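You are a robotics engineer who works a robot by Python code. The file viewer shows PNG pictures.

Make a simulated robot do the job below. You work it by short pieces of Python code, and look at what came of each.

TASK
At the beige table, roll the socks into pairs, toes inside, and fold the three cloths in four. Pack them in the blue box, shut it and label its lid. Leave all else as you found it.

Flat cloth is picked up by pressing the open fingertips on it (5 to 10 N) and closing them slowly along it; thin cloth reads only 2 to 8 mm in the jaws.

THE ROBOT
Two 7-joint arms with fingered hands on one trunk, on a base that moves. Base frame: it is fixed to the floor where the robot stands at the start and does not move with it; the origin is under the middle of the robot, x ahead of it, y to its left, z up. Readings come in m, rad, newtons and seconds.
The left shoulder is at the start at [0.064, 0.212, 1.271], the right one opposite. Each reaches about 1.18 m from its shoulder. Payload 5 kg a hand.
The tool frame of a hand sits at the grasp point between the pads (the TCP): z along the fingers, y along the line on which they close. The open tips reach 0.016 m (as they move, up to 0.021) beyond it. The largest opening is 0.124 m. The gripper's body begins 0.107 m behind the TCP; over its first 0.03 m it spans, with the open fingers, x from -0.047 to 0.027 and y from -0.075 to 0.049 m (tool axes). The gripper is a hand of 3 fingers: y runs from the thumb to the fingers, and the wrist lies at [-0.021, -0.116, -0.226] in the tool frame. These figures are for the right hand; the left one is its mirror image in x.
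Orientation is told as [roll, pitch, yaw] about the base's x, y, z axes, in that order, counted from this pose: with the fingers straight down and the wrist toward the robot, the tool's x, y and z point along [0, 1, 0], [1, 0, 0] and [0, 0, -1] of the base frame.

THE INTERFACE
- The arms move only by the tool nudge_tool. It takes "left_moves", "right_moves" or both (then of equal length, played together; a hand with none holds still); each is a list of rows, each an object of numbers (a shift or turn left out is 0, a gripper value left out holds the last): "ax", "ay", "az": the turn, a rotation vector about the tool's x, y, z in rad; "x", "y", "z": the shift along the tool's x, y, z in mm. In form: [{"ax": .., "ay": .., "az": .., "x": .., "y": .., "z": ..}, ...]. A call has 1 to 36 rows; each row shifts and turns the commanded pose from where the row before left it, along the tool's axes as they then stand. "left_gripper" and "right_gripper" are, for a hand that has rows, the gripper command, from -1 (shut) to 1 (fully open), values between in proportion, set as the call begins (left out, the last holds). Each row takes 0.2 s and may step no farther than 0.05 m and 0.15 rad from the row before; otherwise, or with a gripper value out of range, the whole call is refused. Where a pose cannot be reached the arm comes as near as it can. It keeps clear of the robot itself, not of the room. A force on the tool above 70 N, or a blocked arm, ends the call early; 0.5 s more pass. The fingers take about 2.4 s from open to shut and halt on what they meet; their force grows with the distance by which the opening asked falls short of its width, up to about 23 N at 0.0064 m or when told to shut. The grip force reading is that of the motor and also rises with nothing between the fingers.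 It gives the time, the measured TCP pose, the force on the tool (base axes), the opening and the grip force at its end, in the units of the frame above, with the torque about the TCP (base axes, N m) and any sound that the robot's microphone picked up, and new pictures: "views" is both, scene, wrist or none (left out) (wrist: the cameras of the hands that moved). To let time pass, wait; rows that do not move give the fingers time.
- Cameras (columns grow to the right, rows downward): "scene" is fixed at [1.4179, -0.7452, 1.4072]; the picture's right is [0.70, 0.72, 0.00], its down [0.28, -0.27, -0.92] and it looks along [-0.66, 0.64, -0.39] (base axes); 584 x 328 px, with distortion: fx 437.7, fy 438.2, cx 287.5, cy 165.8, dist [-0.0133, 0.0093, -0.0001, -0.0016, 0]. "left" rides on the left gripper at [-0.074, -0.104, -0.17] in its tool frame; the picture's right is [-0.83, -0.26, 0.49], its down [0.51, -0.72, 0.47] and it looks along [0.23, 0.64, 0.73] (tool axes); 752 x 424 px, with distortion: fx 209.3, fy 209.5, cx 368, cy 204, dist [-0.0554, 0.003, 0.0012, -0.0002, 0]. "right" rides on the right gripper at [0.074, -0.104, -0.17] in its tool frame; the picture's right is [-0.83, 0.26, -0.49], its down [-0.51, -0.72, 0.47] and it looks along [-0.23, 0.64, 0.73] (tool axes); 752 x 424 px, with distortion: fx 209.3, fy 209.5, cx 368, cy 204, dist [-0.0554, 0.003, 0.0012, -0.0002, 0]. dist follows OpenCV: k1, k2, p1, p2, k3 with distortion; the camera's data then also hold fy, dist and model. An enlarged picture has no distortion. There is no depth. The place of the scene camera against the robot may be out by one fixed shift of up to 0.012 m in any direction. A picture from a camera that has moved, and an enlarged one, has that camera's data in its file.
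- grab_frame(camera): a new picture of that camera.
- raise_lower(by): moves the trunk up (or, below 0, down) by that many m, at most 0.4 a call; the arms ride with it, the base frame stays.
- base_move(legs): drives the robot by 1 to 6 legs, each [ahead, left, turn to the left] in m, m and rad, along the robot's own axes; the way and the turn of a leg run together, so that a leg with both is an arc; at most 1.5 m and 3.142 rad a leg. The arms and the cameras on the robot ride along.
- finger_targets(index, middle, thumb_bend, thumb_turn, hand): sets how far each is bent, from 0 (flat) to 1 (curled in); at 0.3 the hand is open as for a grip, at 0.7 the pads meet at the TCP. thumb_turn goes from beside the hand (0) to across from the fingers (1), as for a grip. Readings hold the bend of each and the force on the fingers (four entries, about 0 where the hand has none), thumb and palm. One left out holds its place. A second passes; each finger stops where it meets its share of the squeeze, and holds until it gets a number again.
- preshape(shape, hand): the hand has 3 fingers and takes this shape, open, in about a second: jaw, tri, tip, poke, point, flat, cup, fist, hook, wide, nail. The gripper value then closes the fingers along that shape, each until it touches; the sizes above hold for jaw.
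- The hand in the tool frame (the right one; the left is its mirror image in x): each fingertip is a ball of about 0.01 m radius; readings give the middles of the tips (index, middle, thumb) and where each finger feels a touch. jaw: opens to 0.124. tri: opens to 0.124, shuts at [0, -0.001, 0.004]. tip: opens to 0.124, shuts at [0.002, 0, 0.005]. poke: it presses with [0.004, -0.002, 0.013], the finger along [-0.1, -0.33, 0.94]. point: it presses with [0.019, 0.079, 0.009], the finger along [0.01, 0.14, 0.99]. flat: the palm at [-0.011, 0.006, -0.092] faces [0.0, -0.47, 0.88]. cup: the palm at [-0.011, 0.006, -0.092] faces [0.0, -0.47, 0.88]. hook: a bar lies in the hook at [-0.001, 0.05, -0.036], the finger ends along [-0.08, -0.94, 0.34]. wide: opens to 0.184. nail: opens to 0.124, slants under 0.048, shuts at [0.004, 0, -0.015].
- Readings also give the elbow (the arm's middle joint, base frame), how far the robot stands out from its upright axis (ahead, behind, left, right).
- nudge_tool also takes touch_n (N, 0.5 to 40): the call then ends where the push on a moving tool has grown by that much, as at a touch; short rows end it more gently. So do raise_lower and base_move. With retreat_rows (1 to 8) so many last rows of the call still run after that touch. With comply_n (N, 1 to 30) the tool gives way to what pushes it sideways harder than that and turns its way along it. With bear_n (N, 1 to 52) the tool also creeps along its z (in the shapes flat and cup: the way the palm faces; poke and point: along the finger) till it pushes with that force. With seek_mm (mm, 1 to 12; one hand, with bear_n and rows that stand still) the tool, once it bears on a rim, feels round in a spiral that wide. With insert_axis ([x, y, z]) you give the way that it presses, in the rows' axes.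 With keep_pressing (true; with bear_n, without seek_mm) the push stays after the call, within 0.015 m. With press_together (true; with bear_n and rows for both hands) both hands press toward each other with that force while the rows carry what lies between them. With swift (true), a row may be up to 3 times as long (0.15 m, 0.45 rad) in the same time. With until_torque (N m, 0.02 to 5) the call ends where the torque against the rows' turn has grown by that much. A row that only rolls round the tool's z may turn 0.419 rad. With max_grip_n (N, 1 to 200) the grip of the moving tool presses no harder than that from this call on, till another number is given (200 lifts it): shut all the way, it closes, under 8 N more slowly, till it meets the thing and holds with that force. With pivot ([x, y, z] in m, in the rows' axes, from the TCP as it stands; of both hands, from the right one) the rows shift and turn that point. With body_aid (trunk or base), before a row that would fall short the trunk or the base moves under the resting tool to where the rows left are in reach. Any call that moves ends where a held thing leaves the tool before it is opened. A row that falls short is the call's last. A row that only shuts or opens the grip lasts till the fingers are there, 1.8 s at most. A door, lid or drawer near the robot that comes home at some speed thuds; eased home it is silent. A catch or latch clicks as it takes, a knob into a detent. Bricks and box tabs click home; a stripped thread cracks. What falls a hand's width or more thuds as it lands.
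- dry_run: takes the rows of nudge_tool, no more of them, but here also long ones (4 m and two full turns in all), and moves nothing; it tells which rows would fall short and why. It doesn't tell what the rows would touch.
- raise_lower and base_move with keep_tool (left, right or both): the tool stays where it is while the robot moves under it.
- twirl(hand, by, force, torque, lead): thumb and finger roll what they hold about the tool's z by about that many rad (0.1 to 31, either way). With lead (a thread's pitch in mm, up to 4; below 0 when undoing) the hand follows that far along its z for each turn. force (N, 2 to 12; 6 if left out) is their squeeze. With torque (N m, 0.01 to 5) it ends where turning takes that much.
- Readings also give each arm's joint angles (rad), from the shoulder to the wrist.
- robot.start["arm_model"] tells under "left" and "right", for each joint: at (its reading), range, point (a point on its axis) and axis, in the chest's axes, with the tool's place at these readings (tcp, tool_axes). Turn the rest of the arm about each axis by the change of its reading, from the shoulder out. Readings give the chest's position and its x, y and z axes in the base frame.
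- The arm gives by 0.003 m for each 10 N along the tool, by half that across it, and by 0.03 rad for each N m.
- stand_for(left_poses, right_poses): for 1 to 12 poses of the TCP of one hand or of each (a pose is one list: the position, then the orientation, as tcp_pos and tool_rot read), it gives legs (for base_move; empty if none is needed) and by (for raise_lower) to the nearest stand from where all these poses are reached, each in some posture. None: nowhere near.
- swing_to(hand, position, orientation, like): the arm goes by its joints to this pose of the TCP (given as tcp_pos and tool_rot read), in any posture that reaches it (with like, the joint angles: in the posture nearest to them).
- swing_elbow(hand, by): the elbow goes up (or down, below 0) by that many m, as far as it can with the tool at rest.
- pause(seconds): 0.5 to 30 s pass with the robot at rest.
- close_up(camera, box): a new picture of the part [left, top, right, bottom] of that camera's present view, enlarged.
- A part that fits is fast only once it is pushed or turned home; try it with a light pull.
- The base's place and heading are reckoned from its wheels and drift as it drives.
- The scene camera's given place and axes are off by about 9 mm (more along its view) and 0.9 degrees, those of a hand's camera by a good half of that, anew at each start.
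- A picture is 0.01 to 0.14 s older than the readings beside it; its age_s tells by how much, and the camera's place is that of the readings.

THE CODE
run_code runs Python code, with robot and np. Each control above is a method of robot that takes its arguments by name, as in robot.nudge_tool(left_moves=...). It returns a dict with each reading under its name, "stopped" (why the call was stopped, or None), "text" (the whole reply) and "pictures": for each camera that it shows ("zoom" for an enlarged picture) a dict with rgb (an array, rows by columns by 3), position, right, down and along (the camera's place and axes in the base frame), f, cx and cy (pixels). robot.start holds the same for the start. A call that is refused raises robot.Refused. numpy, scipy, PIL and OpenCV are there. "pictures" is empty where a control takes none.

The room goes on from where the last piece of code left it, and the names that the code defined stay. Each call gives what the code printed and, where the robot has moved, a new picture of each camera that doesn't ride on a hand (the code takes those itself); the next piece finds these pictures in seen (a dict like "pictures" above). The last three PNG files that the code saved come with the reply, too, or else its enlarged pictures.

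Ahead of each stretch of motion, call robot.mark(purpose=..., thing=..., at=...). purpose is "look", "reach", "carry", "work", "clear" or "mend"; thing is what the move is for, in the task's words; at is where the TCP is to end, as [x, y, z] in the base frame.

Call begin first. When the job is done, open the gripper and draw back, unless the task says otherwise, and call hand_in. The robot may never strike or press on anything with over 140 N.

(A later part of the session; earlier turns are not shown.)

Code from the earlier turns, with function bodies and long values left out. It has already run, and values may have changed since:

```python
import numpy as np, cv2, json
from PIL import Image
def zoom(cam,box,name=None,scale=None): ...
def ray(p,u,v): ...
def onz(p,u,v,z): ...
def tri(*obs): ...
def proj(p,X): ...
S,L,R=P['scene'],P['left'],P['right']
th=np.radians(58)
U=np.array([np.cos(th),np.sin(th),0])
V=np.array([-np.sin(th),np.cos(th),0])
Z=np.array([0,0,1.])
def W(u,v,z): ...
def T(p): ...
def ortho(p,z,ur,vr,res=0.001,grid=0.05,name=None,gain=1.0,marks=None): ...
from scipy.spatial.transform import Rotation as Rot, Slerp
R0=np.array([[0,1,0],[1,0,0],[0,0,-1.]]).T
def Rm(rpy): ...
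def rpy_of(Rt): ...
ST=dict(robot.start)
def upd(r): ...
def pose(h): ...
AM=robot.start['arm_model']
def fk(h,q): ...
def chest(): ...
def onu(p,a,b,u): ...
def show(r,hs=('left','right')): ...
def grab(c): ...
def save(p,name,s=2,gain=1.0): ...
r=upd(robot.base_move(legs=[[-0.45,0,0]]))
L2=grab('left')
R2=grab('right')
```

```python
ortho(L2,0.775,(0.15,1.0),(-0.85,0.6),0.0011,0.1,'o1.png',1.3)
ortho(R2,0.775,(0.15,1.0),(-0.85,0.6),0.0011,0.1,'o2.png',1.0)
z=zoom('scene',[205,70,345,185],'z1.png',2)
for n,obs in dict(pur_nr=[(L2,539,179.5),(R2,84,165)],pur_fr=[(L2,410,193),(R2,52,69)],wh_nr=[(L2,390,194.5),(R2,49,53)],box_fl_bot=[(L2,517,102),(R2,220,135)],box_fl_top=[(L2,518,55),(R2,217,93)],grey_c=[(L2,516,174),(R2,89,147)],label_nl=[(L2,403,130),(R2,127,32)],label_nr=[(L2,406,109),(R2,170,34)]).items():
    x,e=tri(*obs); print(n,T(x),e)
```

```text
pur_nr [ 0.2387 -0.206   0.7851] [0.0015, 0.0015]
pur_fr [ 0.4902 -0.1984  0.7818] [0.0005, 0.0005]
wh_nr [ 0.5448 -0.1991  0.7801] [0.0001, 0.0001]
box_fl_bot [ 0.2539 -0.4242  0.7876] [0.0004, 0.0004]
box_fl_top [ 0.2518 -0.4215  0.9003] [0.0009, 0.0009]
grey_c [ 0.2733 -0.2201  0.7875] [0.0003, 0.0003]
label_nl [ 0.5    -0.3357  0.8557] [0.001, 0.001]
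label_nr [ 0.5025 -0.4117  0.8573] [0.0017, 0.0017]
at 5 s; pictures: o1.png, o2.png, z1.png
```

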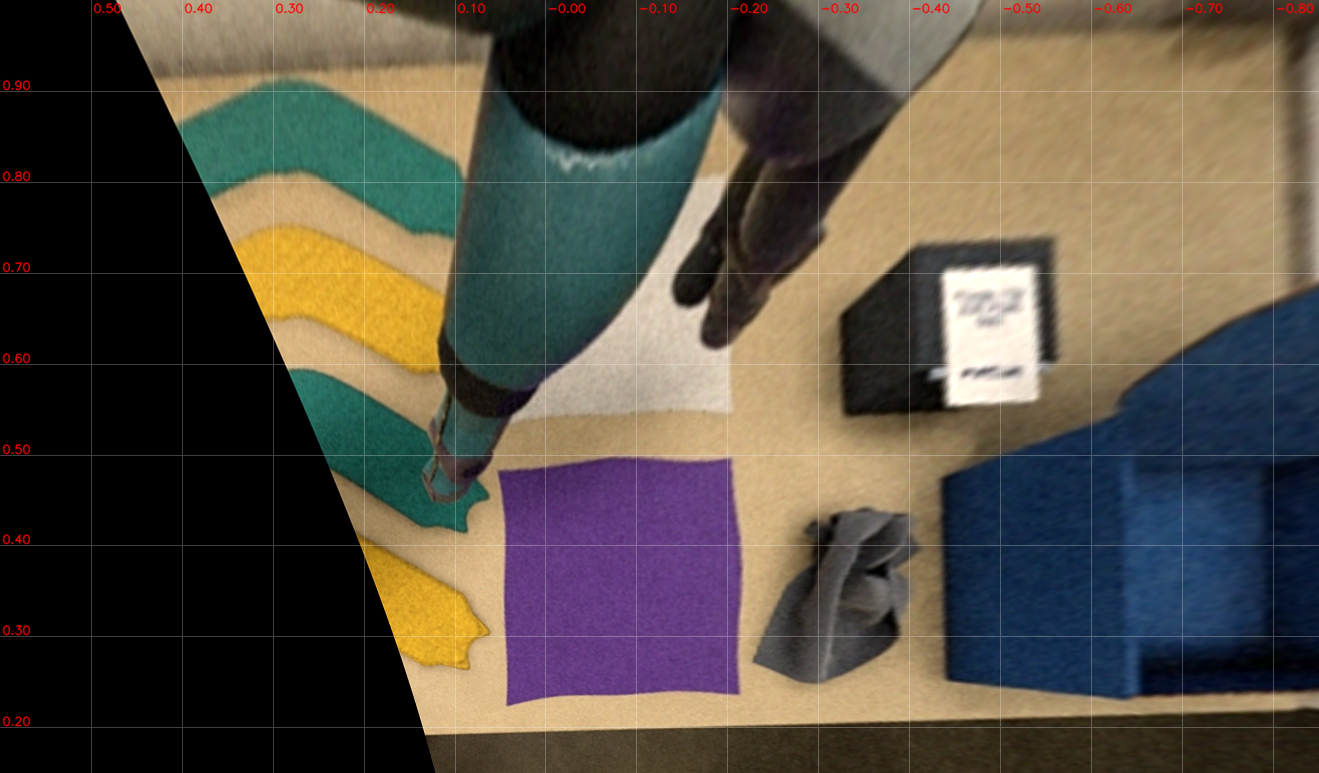

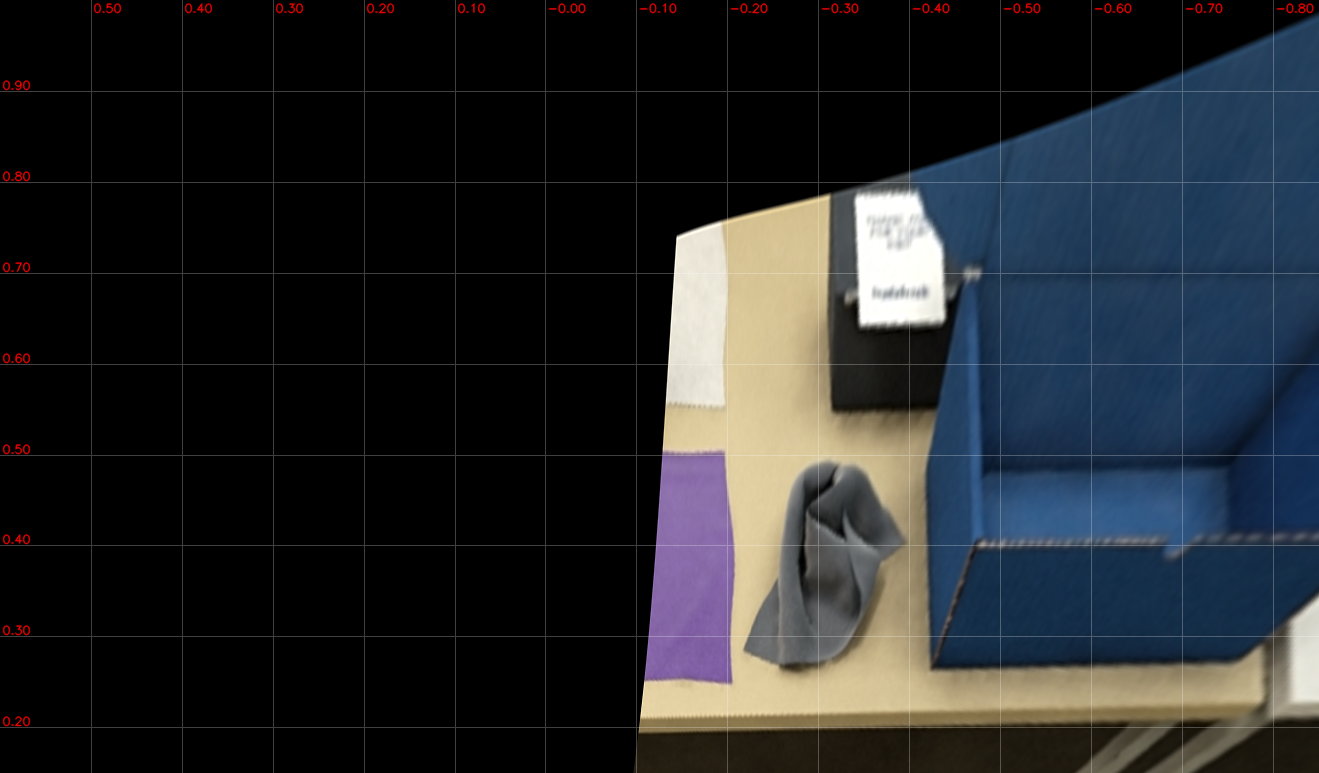

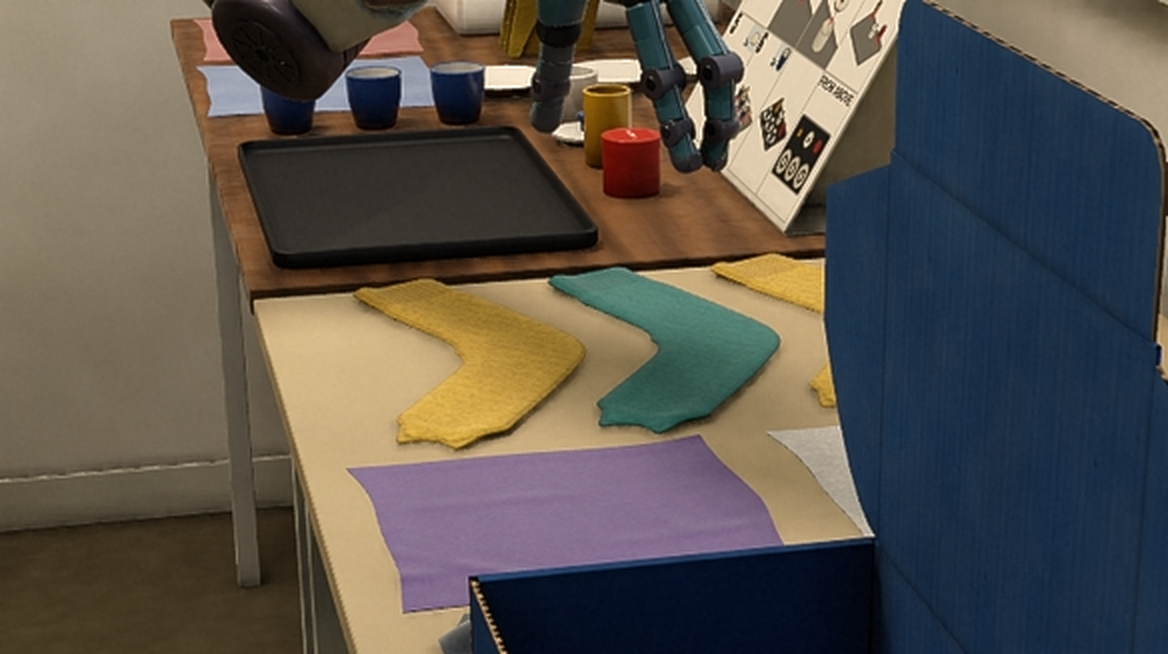

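```python
th=np.radians(59.5); U=np.array([np.cos(th),np.sin(th),0]); V=np.array([-np.sin(th),np.cos(th),0])
b=T([ST['robot x, y, heading'][0],ST['robot x, y, heading'][1],0]); print(b)
robot.mark(purpose='reach',thing='socks',at=list(W(0.55,0.2,1.02)))
r=upd(robot.base_move(legs=[[0,0,th-ST['robot x, y, heading'][2]],[-0.12-b[0],0.22-b[1],0]])); show(r); print(r['robot x, y, heading'],T([*r['robot x, y, heading'][:2],0]))
L3=grab('left');R3=grab('right')
save(L3,'l.png',2,1.2);save(R3,'r.png')
a=ortho(L3,0.785,(0.15,1.0),(-0.25,0.6),0.0011,0.1,None,1.2);b_=ortho(R3,0.785,(0.15,1.0),(-0.25,0.6),0.0011,0.1,None)
Image.fromarray(np.hstack([a,b_])).save('o1.png')
```

```text
[-0.2363  0.3994  0.    ]
t=10.2 stopped=None
 left: T=[0.5576 0.588  1.0181] rot=[ 0.002 -0.01   1.049] F=[-0.3  0.1  0.2] w=0.1236 gf=0.0 ff=[0.0, 0.0, 0.0, 0.1, 0.0, 0.1] elb=[0.069 0.689 1.015]
 right: T=[ 0.6351 -0.1076  1.0356] rot=[0.003 0.007 1.044] F=[-0.4 -0.1  0.1] w=0.1236 gf=0.1 ff=[0.1, 0.0, 0.1, 0.1, 0.0, 0.0] elb=[ 0.153 -0.172  1.02 ]
[-0.2524, 0.011, 1.047] [-0.1186  0.2231  0.    ]
at 10 s; pictures: scene, l.png, r.png, o1.png
```

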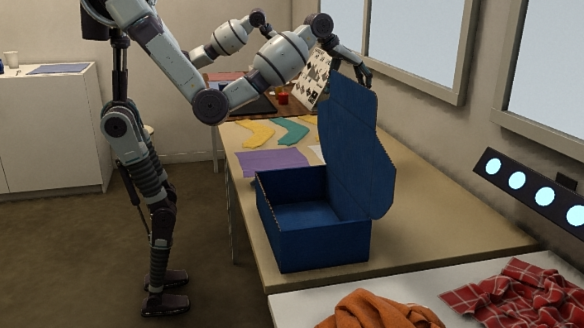

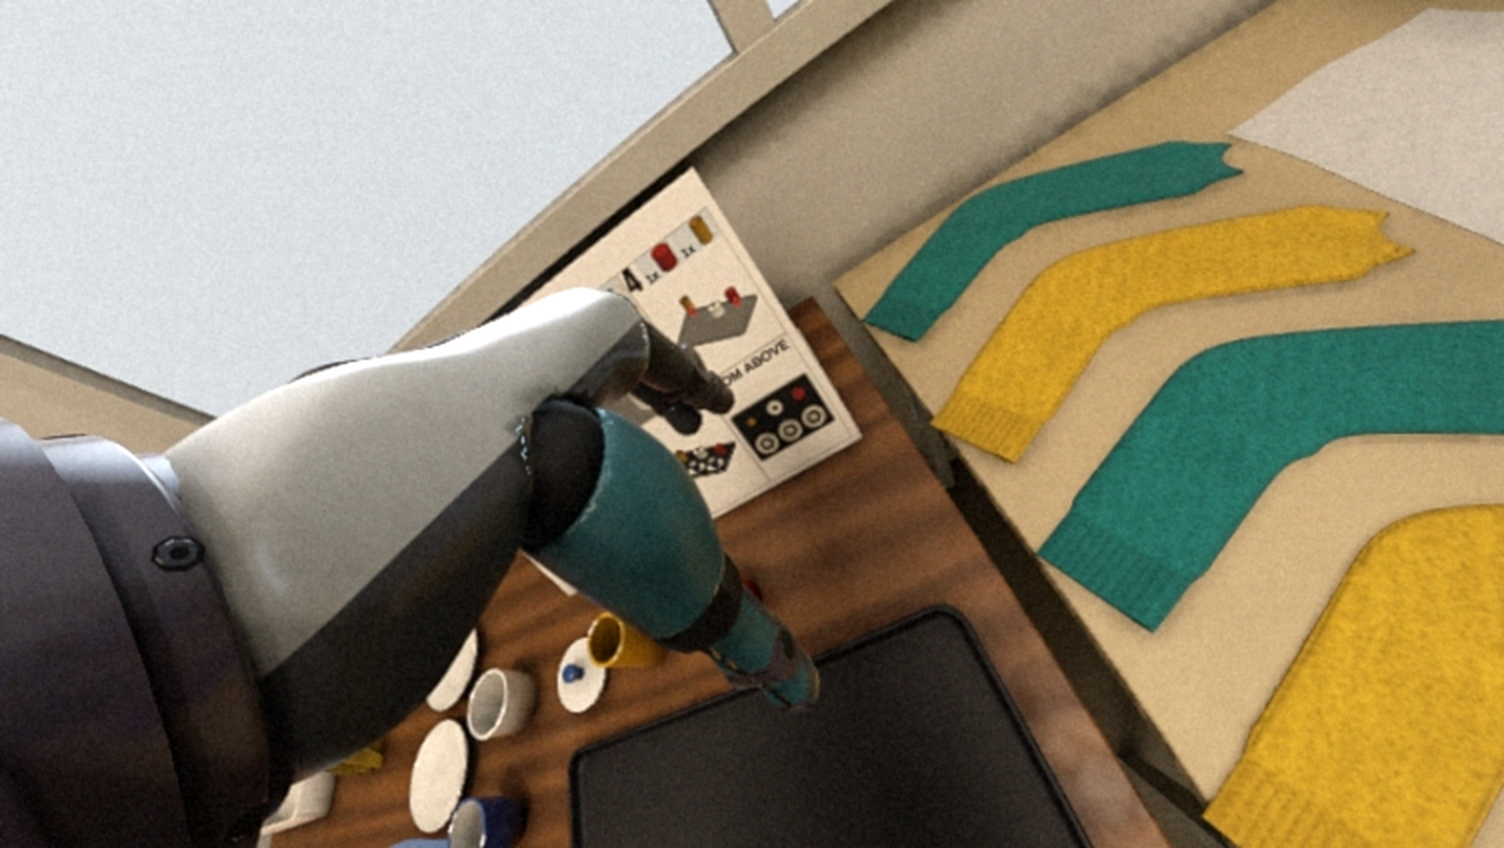

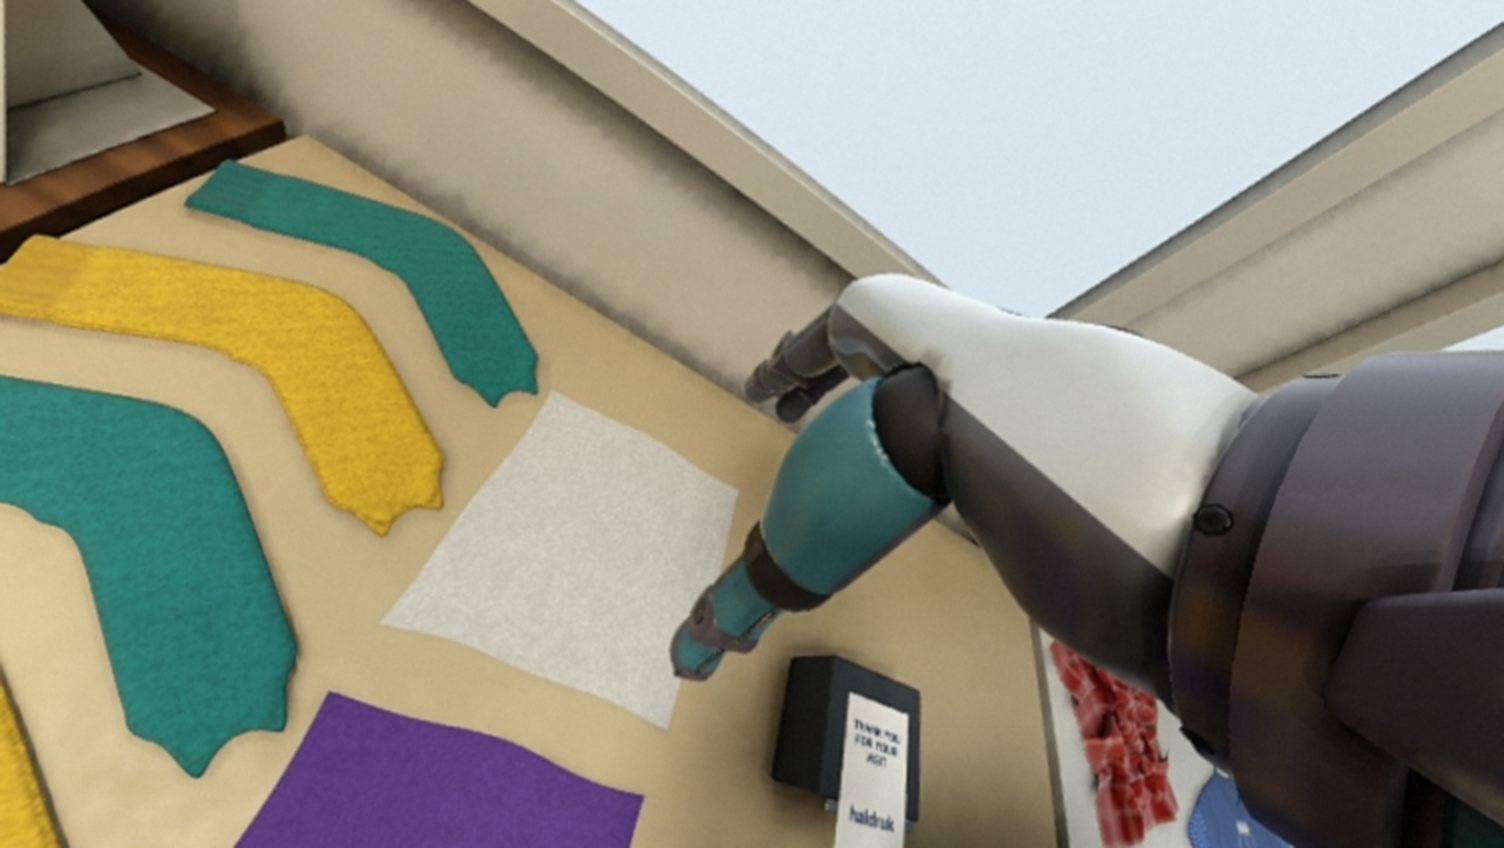

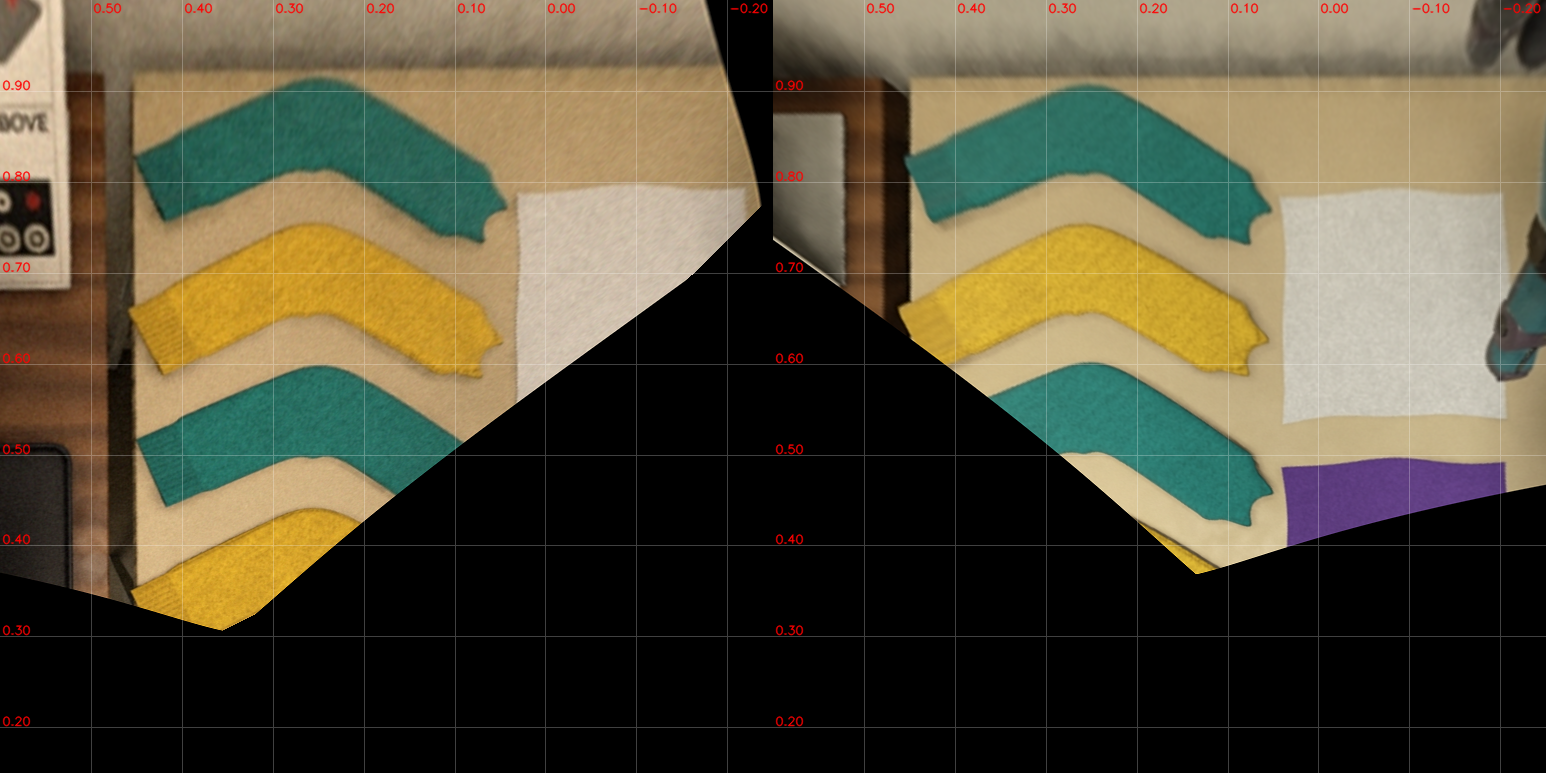

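```python
z=zoom('right',[40,300,180,400],'z1.png',1.5)
z=zoom('left',[490,230,640,330],'z2.png',1.5)
z=zoom('scene',[232,112,330,160],'z3.png',2)
```

```text
at 10 s; pictures: z1.png, z2.png, z3.png
```

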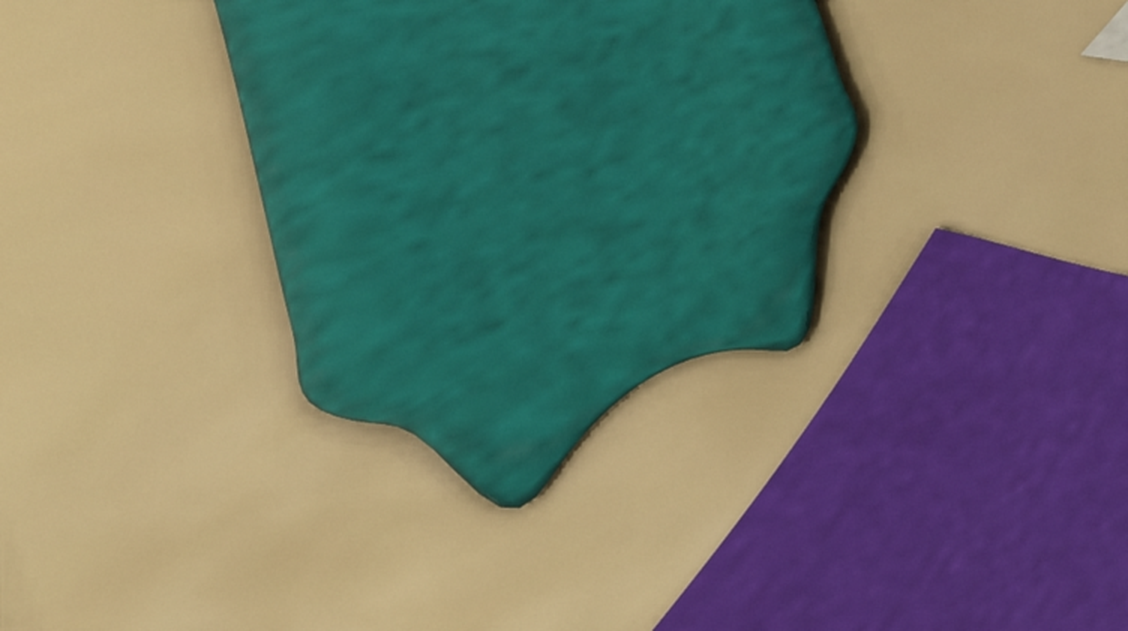

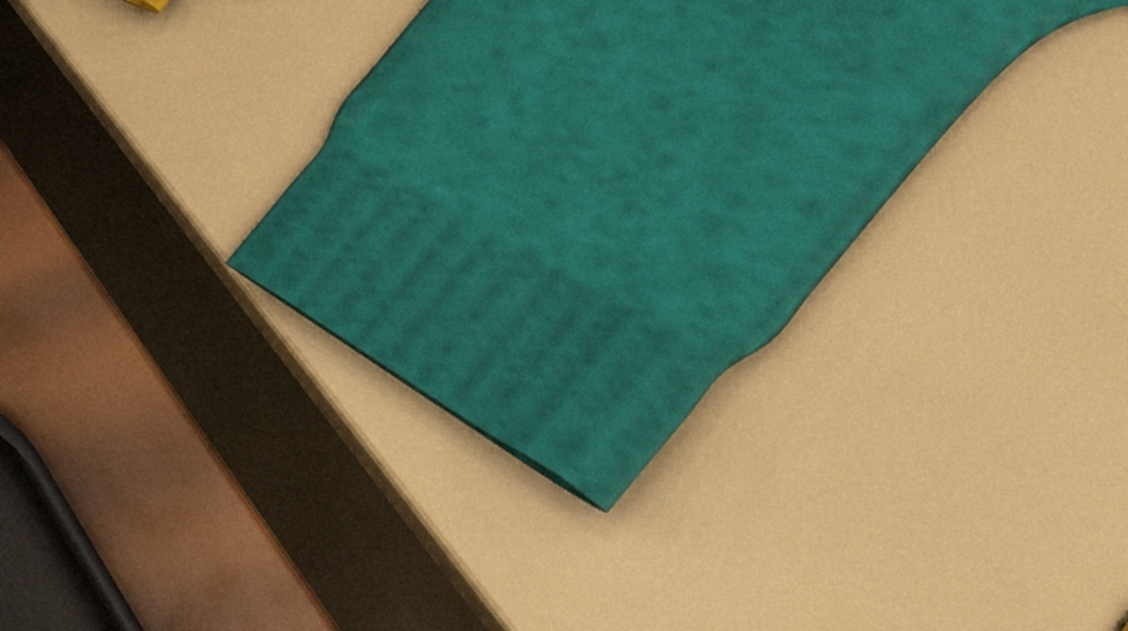

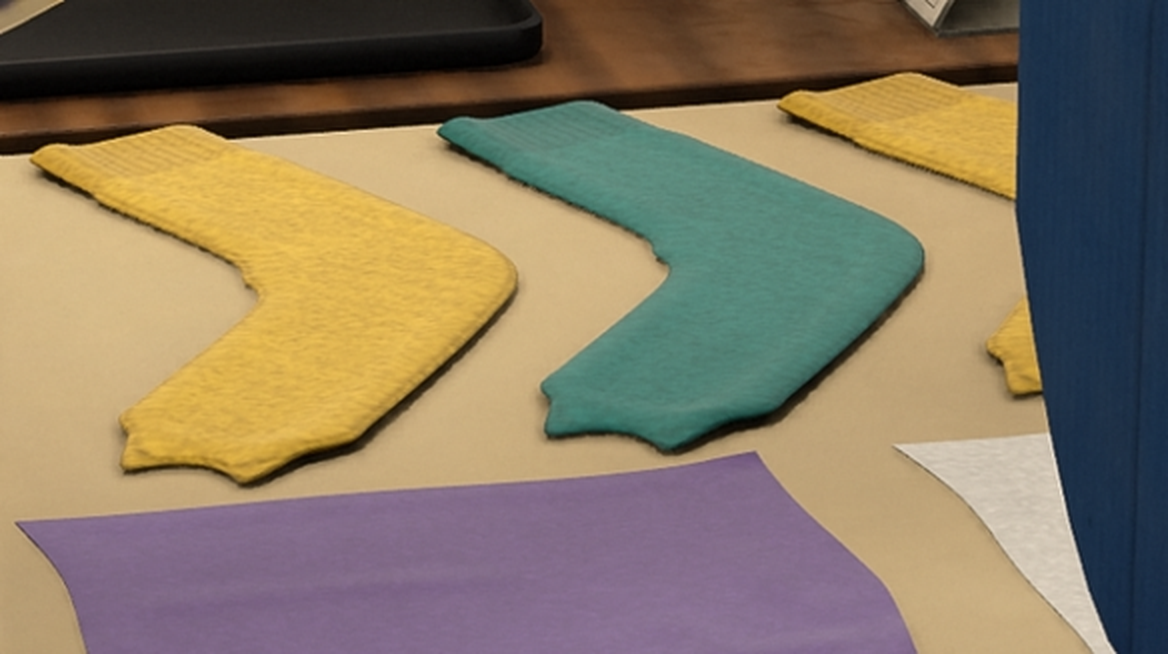

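```python
from scipy.interpolate import CubicSpline, PchipInterpolator
ZT=0.785
def Rz(a): return Rot.from_euler('z',a).as_matrix()
def O(yaw=0,pitch=0,roll=0):   # degrees, in the table's frame
    return Rot.from_euler('xyz',[np.radians(roll),np.radians(pitch),np.radians(yaw)+th]).as_matrix()@R0
def ypr(Rt):
    e=np.degrees(Rot.from_matrix(Rz(-th)@Rt@R0.T).as_euler('xyz')); return e[::-1].round(1)
def PW(u,v,z,yaw=0,pitch=0,roll=0): return (W(u,v,z),O(yaw,pitch,roll))
def ang(Ra,Rb): return Rot.from_matrix(Ra.T@Rb).magnitude()
def dense(start,wps,rad=0.03,n=40):
    """polyline through poses with rounded corners -> dense poses"""
    ps=[start]+list(wps); Pd=[];Rd=[]
    for (pa,Ra),(pb,Rb) in zip(ps[:-1],ps[1:]):
        m=max(2,int(max(np.linalg.norm(pb-pa)/0.002,ang(Ra,Rb)/0.006))+1)
        rv=Rot.from_matrix(Ra.T@Rb).as_rotvec()
        for s in np.linspace(0,1,m)[(1 if Pd else 0):]:
            Pd.append(pa+(pb-pa)*s); Rd.append(Ra@Rot.from_rotvec(rv*s).as_matrix())
    return np.array(Pd),np.array(Rd)
def sample(start,wps,s):
    ps=[start]+list(wps); i=min(int(s),len(ps)-2); f=s-i
    (pa,Ra),(pb,Rb)=ps[i],ps[i+1]
    return pa+(pb-pa)*f, Ra@Rot.from_rotvec(Rot.from_matrix(Ra.T@Rb).as_rotvec()*f).as_matrix()
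def plan(paths,step=0.035,astep=0.13,ease=True,starts=None):
    """paths: {hand:[poses]} with equal numbers of waypoints. step may be a list per segment. returns {hand:[poses per row]}"""
    hs=list(paths); n=len(paths[hs[0]]); st={h:(starts[h] if starts and h in starts else cmd(h)) for h in hs}
    steps=step if hasattr(step,'__len__') else [step]*n
    dur=[]
    for i in range(n):
        d=1e-6
        for h in hs:
            a=st[h] if i==0 else paths[h][i-1]; b=paths[h][i]
            d=max(d,np.linalg.norm(b[0]-a[0])/steps[i],ang(a[1],b[1])/astep)
        dur.append(d)
    cum=np.r_[0,np.cumsum(dur)]; tot=cum[-1]
    N=max(1,int(np.ceil(tot-1e-6)))
    if ease and N>=3:
        N=int(np.ceil(tot+1)); w=np.ones(N); w[0]=w[-1]=0.5
    else: w=np.ones(N)
    ts=np.cumsum(w)/w.sum()*tot
    ss=np.interp(ts,cum,np.arange(n+1))
    return {h:[sample(st[h],paths[h],s) for s in ss] for h in hs},st
def torows(start,poses):
    rows=[];p,Rc=start
    for q,Rq in poses:
        d=Rc.T@(q-p)*1000; rv=Rot.from_matrix(Rc.T@Rq).as_rotvec()
        rows.append(dict(x=float(d[0]),y=float(d[1]),z=float(d[2]),ax=float(rv[0]),ay=float(rv[1]),az=float(rv[2]))); p,Rc=q,Rq
    return rows
CMD={}
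def cmd(h): return CMD.get(h) or pose(h)
def gv(w): return float(np.clip(-1+2*w/0.124,-1,1))
def brief(r,hs):
    s=f"t={r.get('t')} stopped={r.get('stopped')}"
    for h in hs:
        p,Rr=pose(h)
        s+=f"\n {h}: {T(p)} ypr={ypr(Rr)} F={T(r[h+'_contact_force']).round(1)} w={r[h+'_gripper_width']} gf={r[h+'_gripper_force']} ff={r[h+'_finger forces']} elb={T(r[h+'_elbow']).round(2)} q={np.array(r[h+'_joint angles']).round(2)}"
    extra=[l for l in r['text'].split('\n') if not any(l.startswith(k) for k in ('t:','left_','right_','trunk travel','robot x','stands out','chest '))]
    print(s, ('\n  >> '+' | '.join(extra)) if extra else '')
LOG=[]
def go(left=None,right=None,lw=None,rw=None,step=0.035,astep=0.13,ease=True,hold=0,dry=False,quiet=False,**kw):
    paths={h:p for h,p in (('left',left),('right',right)) if p is not None}
    pl,st=plan(paths,step,astep,ease)
    rows={h:torows(st[h],pl[h]+[pl[h][-1]]*hold) for h in pl}
    N=len(next(iter(rows.values())))
    if dry:
        k=int(np.ceil(N/36)); 
        rr={h:torows(st[h],pl[h][::-1][::k][::-1]) for h in pl}
        r=robot.dry_run(**{h+'_moves':rr[h] for h in rr}); print(N,'rows:',r['text']); return r
    for i in range(0,N,36):
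        a={h+'_moves':rows[h][i:i+36] for h in rows}
        if lw is not None and i==0: a['left_gripper']=gv(lw)
        if rw is not None and i==0: a['right_gripper']=gv(rw)
        r=upd(robot.nudge_tool(**a,**kw)); LOG.append(r['text'])
        if r['stopped']: break
    for h in pl: CMD.pop(h,None)
    if not quiet:
        brief(r,list(pl))
        for h in pl:
            e=T(pose(h)[0]-pl[h][-1][0])*1000
            print('  err',h,e.round(1),round(np.degrees(ang(pose(h)[1],pl[h][-1][1])),1))
    return r
def still(hs,n=3,lw=None,rw=None,**kw):
    a={h+'_moves':[dict(z=0.0)]*n for h in hs}
    if lw is not None: a['left_gripper']=gv(lw)
    if rw is not None: a['right_gripper']=gv(rw)
    r=upd(robot.nudge_tool(**a,**kw)); LOG.append(r['text']); brief(r,hs); return r
print('sign br',T(tri((L3,430,219),(S,311,111))[0]),'sign tr',T(tri((L3,347,84),(S,338.5,57.5))[0]))
print('frame',[T(onu(R3,a,b,0.93)) for a,b in[(236,0),(400,125)]])
go(left=[PW(0.650,0.385,0.88,-62),PW(0.650,0.385,0.80,-62)],right=[PW(0.636,0.118,0.88,58),PW(0.636,0.118,0.80,58)],dry=True);
```

```text
sign br [0.7077 0.5236 0.7823] sign tr [0.863  0.5254 1.05  ]
frame [array([0.93  , 0.2541, 1.0219]), array([ 0.93  , -0.101 ,  1.0069])]
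12 rows: every row is in reach
left fingertips at the last pose, as now bent (base frame): [[0.07, 0.743, 0.796], [0.072, 0.768, 0.795], [-0.073, 0.758, 0.798]]
right fingertips at the last pose, as now bent (base frame): [[0.181, 0.667, 0.796], [0.203, 0.68, 0.795], [0.255, 0.544, 0.798]]
at 10 s; pictures: scene
```

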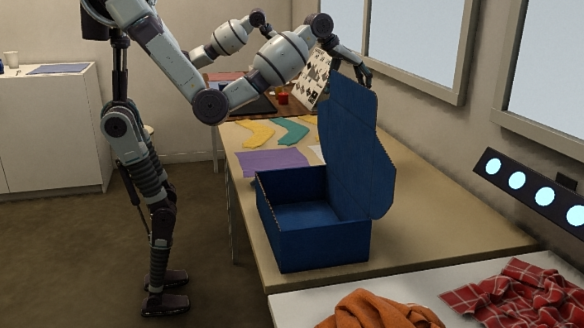

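```python
robot.mark(purpose='reach',thing='yellow sock',at=list(W(0.65,0.385,0.81)))
r=go(left=[PW(0.63,0.43,0.96,-50),PW(0.650,0.385,0.87,-65)],right=[PW(0.636,0.07,0.96,45),PW(0.636,0.118,0.87,60)],lw=0.05,rw=0.05,step=0.04)
L4=grab('left');R4=grab('right')
save(L4,'l.png',2,1.2);save(R4,'r.png')
def both(pl,pr,z,ur,vr,res,name='o1.png',grid=0.05,marks=None):
    a=ortho(pl,z,ur,vr,res,grid,None,1.2,marks);b_=ortho(pr,z,ur,vr,res,grid,None,1.0,marks)
    Image.fromarray(np.hstack([a,b_])).save(name)
both(L4,R4,0.789,(0.2,0.95),(-0.05,0.55),0.0008)
print(ST['left_fingertips'],ST['right_fingertips'])
```

```text
t=12.9 stopped=None
 left: [0.6506 0.3835 0.8709] ypr=[-65.    0.   -0.3] F=[-0.8  0.1 -0.4] w=0.05 gf=0.1 ff=[0.0, 0.1, 0.0, 0.0, 0.1, 0.1] elb=[0.19 0.59 1.04] q=[ 0.79  0.36 -0.43  1.24  1.05 -1.34 -0.89]
 right: [0.6366 0.1174 0.8697] ypr=[60.   0.   0.2] F=[0.1 2.2 0.1] w=0.0496 gf=0.0 ff=[0.0, 0.1, 0.0, 0.0, 0.0, 0.0] elb=[ 0.18 -0.1   1.01] q=[ 0.71  0.26 -0.35  1.35  0.86 -1.36 -0.75] 
  >> left joints allow a turn about the tool's z of: [1.571, -4.014] | right joints allow a turn about the tool's z of: [4.014, -2.269]
  err left [ 0.6 -1.5  0.9] 0.3
  err right [ 0.6 -0.6 -0.3] 0.2
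[[-0.0073, 0.0347, 0.0048], [0.0156, 0.0345, 0.0046], [-0.0002, -0.0367, 0.0034]] [[0.008, 0.0357, 0.005], [-0.0149, 0.0348, 0.0046], [0.0009, -0.0358, 0.0031]]
at 13 s; pictures: scene, l.png, r.png, o1.png
```

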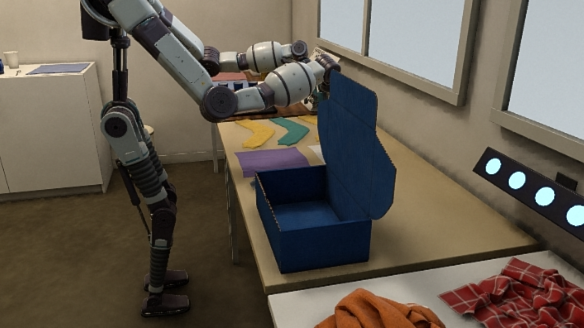

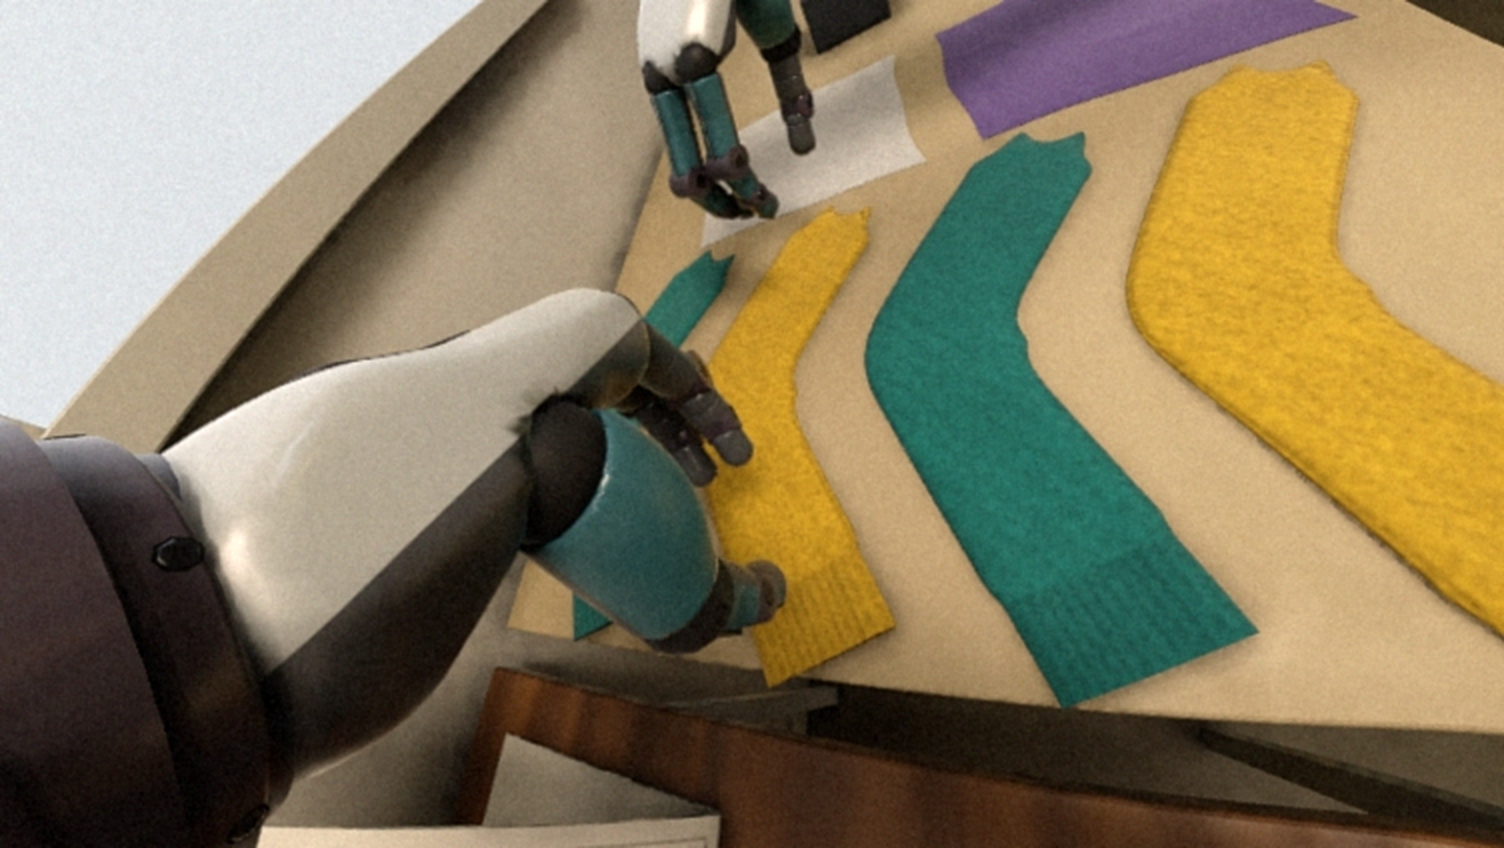

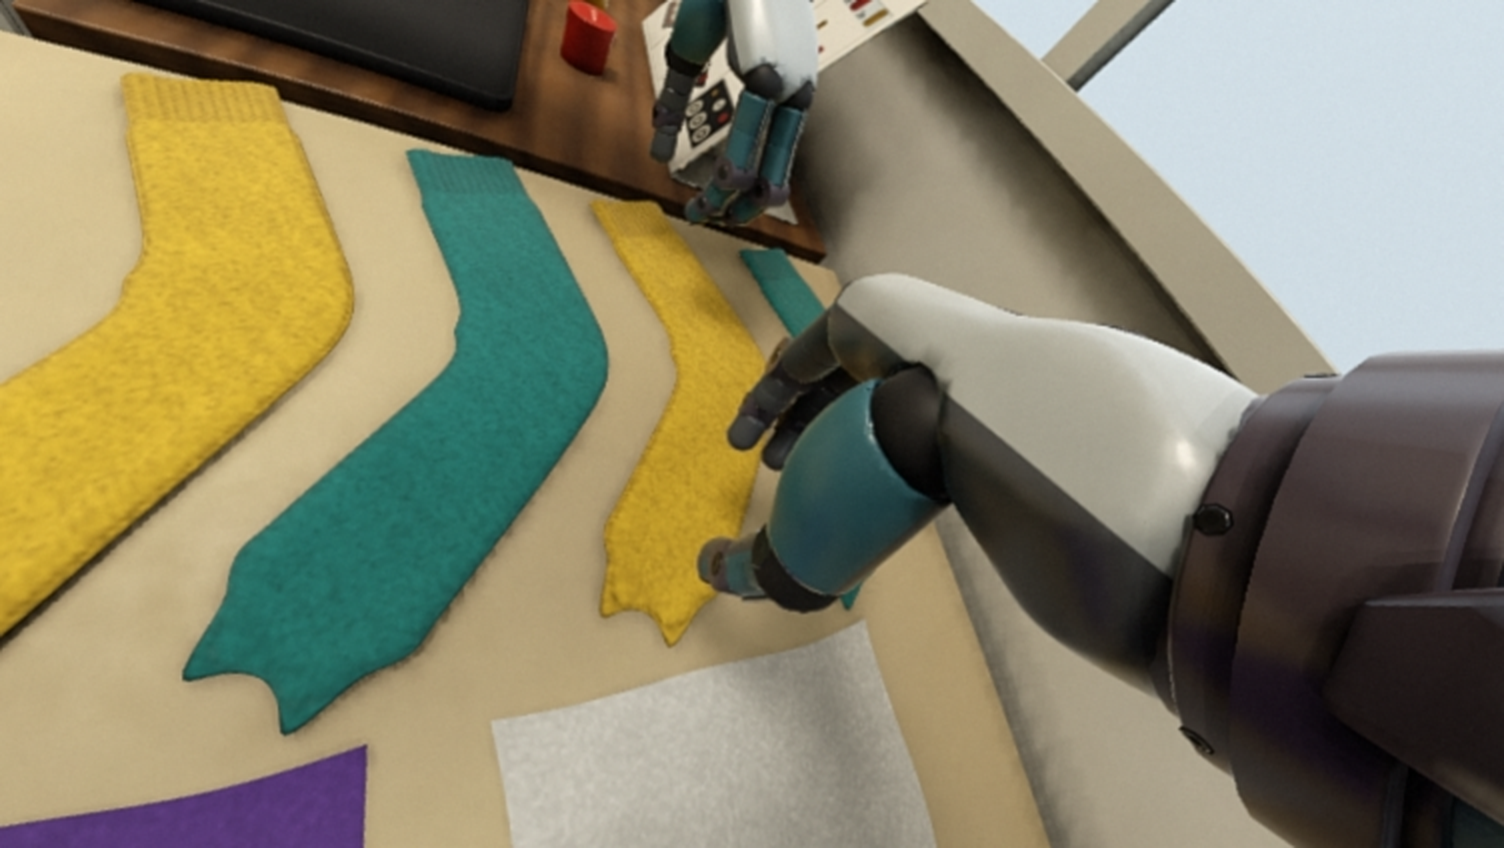

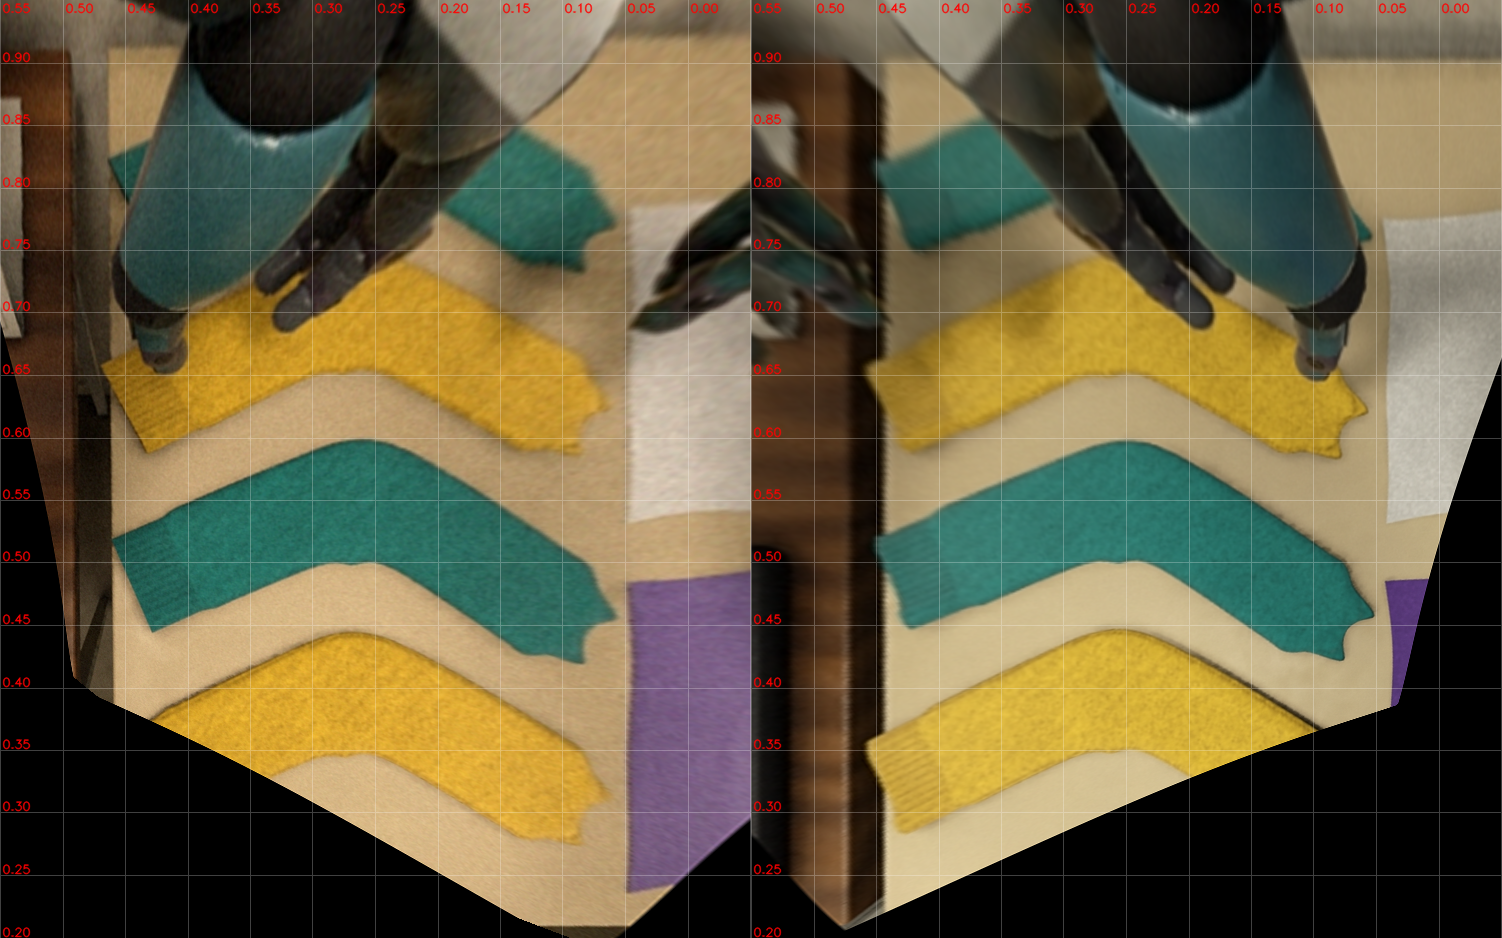

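```python
r=go(left=[PW(0.650,0.392,0.822,-65)],right=[PW(0.640,0.122,0.822,60)],step=0.025)
r=go(left=[PW(0.650,0.392,0.795,-65)],right=[PW(0.640,0.122,0.795,60)],step=0.005,ease=False,touch_n=4)
print(r['text'])
```

```text
t=14.3 stopped=None
 left: [0.6506 0.3925 0.8216] ypr=[-65.    0.2   0.3] F=[-0.8  0.2 -0.2] w=0.05 gf=0.0 ff=[0.0, 0.0, 0.0, 0.0, 0.0, 0.0] elb=[0.19 0.59 1.03] q=[ 0.76  0.35 -0.44  1.17  1.04 -1.28 -0.96]
 right: [0.6406 0.1219 0.8219] ypr=[60.   0.  -0.1] F=[0.4 2.  0.1] w=0.0496 gf=0.1 ff=[0.0, 0.1, 0.0, 0.1, 0.0, 0.0] elb=[ 0.17 -0.09  1.  ] q=[ 0.69  0.24 -0.36  1.27  0.85 -1.28 -0.8 ] 
  >> left joints allow a turn about the tool's z of: [1.222, -3.665] | right joints allow a turn about the tool's z of: [3.665, -1.396]
  err left [ 0.6  0.5 -0.4] 0.4
  err right [ 0.6 -0.1 -0.1] 0.1
t=16.1 stopped=stopped in row 6 (left hand): the force on the tool changed by as much as was asked; the commanded pose now lies on the row's line, as far along as the tool got
 left: [0.65   0.3919 0.8017] ypr=[-65.   -0.2  -0.1] F=[ 0.3 -0.5  1.3] w=0.0503 gf=0.0 ff=[0.0, 0.0, 0.0, 0.0, 0.0, 0.1] elb=[0.18 0.58 1.03] q=[ 0.76  0.34 -0.43  1.13  1.05 -1.25 -1.  ]
 right: [0.6405 0.1226 0.8001] ypr=[60.   0.  -0.1] F=[-0.   0.2  0.1] w=0.0496 gf=0.0 ff=[0.0, 0.0, 0.0, 0.1, 0.0, 0.0] elb=[ 0.17 -0.09  1.  ] q=[ 0.69  0.24 -0.37  1.23  0.85 -1.25 -0.83] 
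  >> left joints allow a turn about the tool's z of: [1.047, -3.665] | right joints allow a turn about the tool's z of: [3.491, -1.396] | stopped in row 6 (left hand): the force on the tool changed by as much as was asked; the commanded pose now lies on the row's line, as far along as the tool got
  err left [ 0.  -0.1  6.7] 0.2
  err right [0.5 0.6 5.1] 0.1
t: 16.1
left_tcp_pos: [-0.0078, 0.759, 0.8017]
left_tool_rot: [-0.002, -0.003, -0.096]
left_contact_force: [0.6, 0.0, 1.3]
left_ft_torque: [0.0, 0.01, -0.01]
left_gripper_width: 0.0503
left_gripper_force: 0.0
left_shape: jaw
left_bend: [0.54, 0.54, 0.54, 1.0]
left_finger forces: [0.0, 0.0, 0.0, 0.0, 0.0, 0.1]
left_fingertips: [[-0.0073, 0.0347, 0.0048], [0.0156, 0.0345, 0.0046], [-0.0002, -0.0367, 0.0034]]
left_joint angles: [0.757, 0.344, -0.433, 1.129, 1.054, -1.251, -0.997]
left_elbow: [-0.4069, 0.4532, 1.031]
right_tcp_pos: [0.2194, 0.6141, 0.8001]
right_tool_rot: [-0.002, 0.0, 2.086]
right_contact_force: [-0.2, 0.1, 0.1]
right_ft_torque: [-0.03, -0.05, 0.0]
right_gripper_width: 0.0496
right_gripper_force: 0.0
right_shape: jaw
right_bend: [0.54, 0.54, 0.54, 1.0]
right_finger forces: [0.0, 0.0, 0.0, 0.1, 0.0, 0.0]
right_fingertips: [[0.008, 0.0357, 0.005], [-0.0149, 0.0348, 0.0046], [0.0009, -0.0358, 0.0031]]
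right_joint angles: [0.686, 0.236, -0.367, 1.232, 0.853, -1.246, -0.833]
right_elbow: [0.1631, 0.1011, 1.0009]
left joints allow a turn about the tool's z of: [1.047, -3.665]
right joints allow a turn about the tool's z of: [3.491, -1.396]
trunk travel left (down, up): [-0.563, 0.001]
robot x, y, heading: [-0.2519, 0.0111, 1.047]
stands out: [0.82, 0.26, 0.44, 0.4]
chest position: [-0.2559, -0.001, 1.3804]
chest axes: [[0.4984, 0.8584, -0.1215], [-0.8648, 0.5021, 0.0], [0.061, 0.1051, 0.9926]]
stopped in row 6 (left hand): the force on the tool changed by as much as was asked; the commanded pose now lies on the row's line, as far along as the tool got
at 16 s; pictures: scene
```

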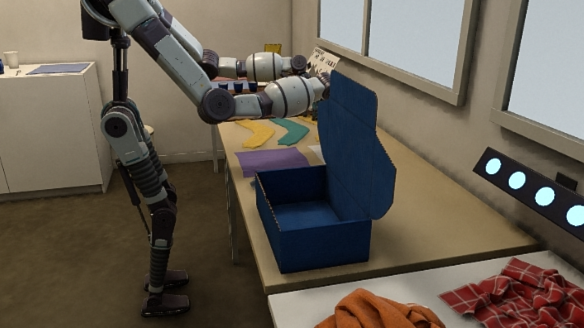

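```python
def brief(r,hs):
    s=f"t={r.get('t')} stopped={r.get('stopped')}"
    for h in hs:
        p,Rr=pose(h)
        s+=f"\n {h}: {T(p)} ypr={ypr(Rr)} F={T(r[h+'_contact_force']).round(1)} w={r[h+'_gripper_width']} gf={r[h+'_gripper_force']} ff={r[h+'_finger forces']} elb={T(r[h+'_elbow']).round(2)} q={np.array(r[h+'_joint angles']).round(2)}"
    extra=[l for l in r['text'].split('\n') if not any(l.startswith(k) for k in ('t:','left_','right_','trunk travel','robot x','stands out','chest ','left joints allow','right joints allow','stopped in'))]
    print(s, ('\n  >> '+' | '.join(extra)) if extra else '')
robot.mark(purpose='work',thing='yellow sock',at=list(W(0.65,0.392,0.80)))
r=still(['left','right'],3,bear_n=6)
r=still(['left','right'],8,lw=0,rw=0,bear_n=6)
L5=grab('left');R5=grab('right')
save(L5,'l.png',2,1.2);save(R5,'r.png')
```

```text
t=17.1 stopped=None
 left: [0.6498 0.3918 0.8012] ypr=[-65.   -0.4   0.1] F=[ 0.1 -0.   5.3] w=0.0503 gf=0.0 ff=[0.0, 0.1, 0.0, 0.0, 0.0, 0.0] elb=[0.18 0.58 1.03] q=[ 0.76  0.34 -0.43  1.13  1.06 -1.25 -1.  ]
 right: [0.6394 0.1231 0.7949] ypr=[60.  -0.1 -0.1] F=[0.1 0.1 3. ] w=0.0496 gf=0.1 ff=[0.0, 0.1, 0.1, 0.0, 0.0, 0.0] elb=[ 0.17 -0.09  1.  ] q=[ 0.68  0.23 -0.37  1.22  0.86 -1.24 -0.84] 
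t=19.5 stopped=None
 left: [0.6494 0.3911 0.8028] ypr=[-65.   -0.4   0. ] F=[ 0.1 -2.6  5.5] w=0.0 gf=17.0 ff=[0.1, 0.0, 0.1, 0.0, 0.1, 0.0] elb=[0.18 0.58 1.03] q=[ 0.76  0.34 -0.43  1.13  1.06 -1.25 -1.  ]
 right: [0.6396 0.1244 0.7954] ypr=[60.  -0.2 -0.2] F=[-0.3  1.5  5.1] w=0.0 gf=0.1 ff=[0.0, 0.0, 0.0, 0.0, 0.1, 0.0] elb=[ 0.17 -0.09  1.  ] q=[ 0.68  0.23 -0.37  1.22  0.86 -1.24 -0.84]
at 20 s; pictures: scene, l.png, r.png
```

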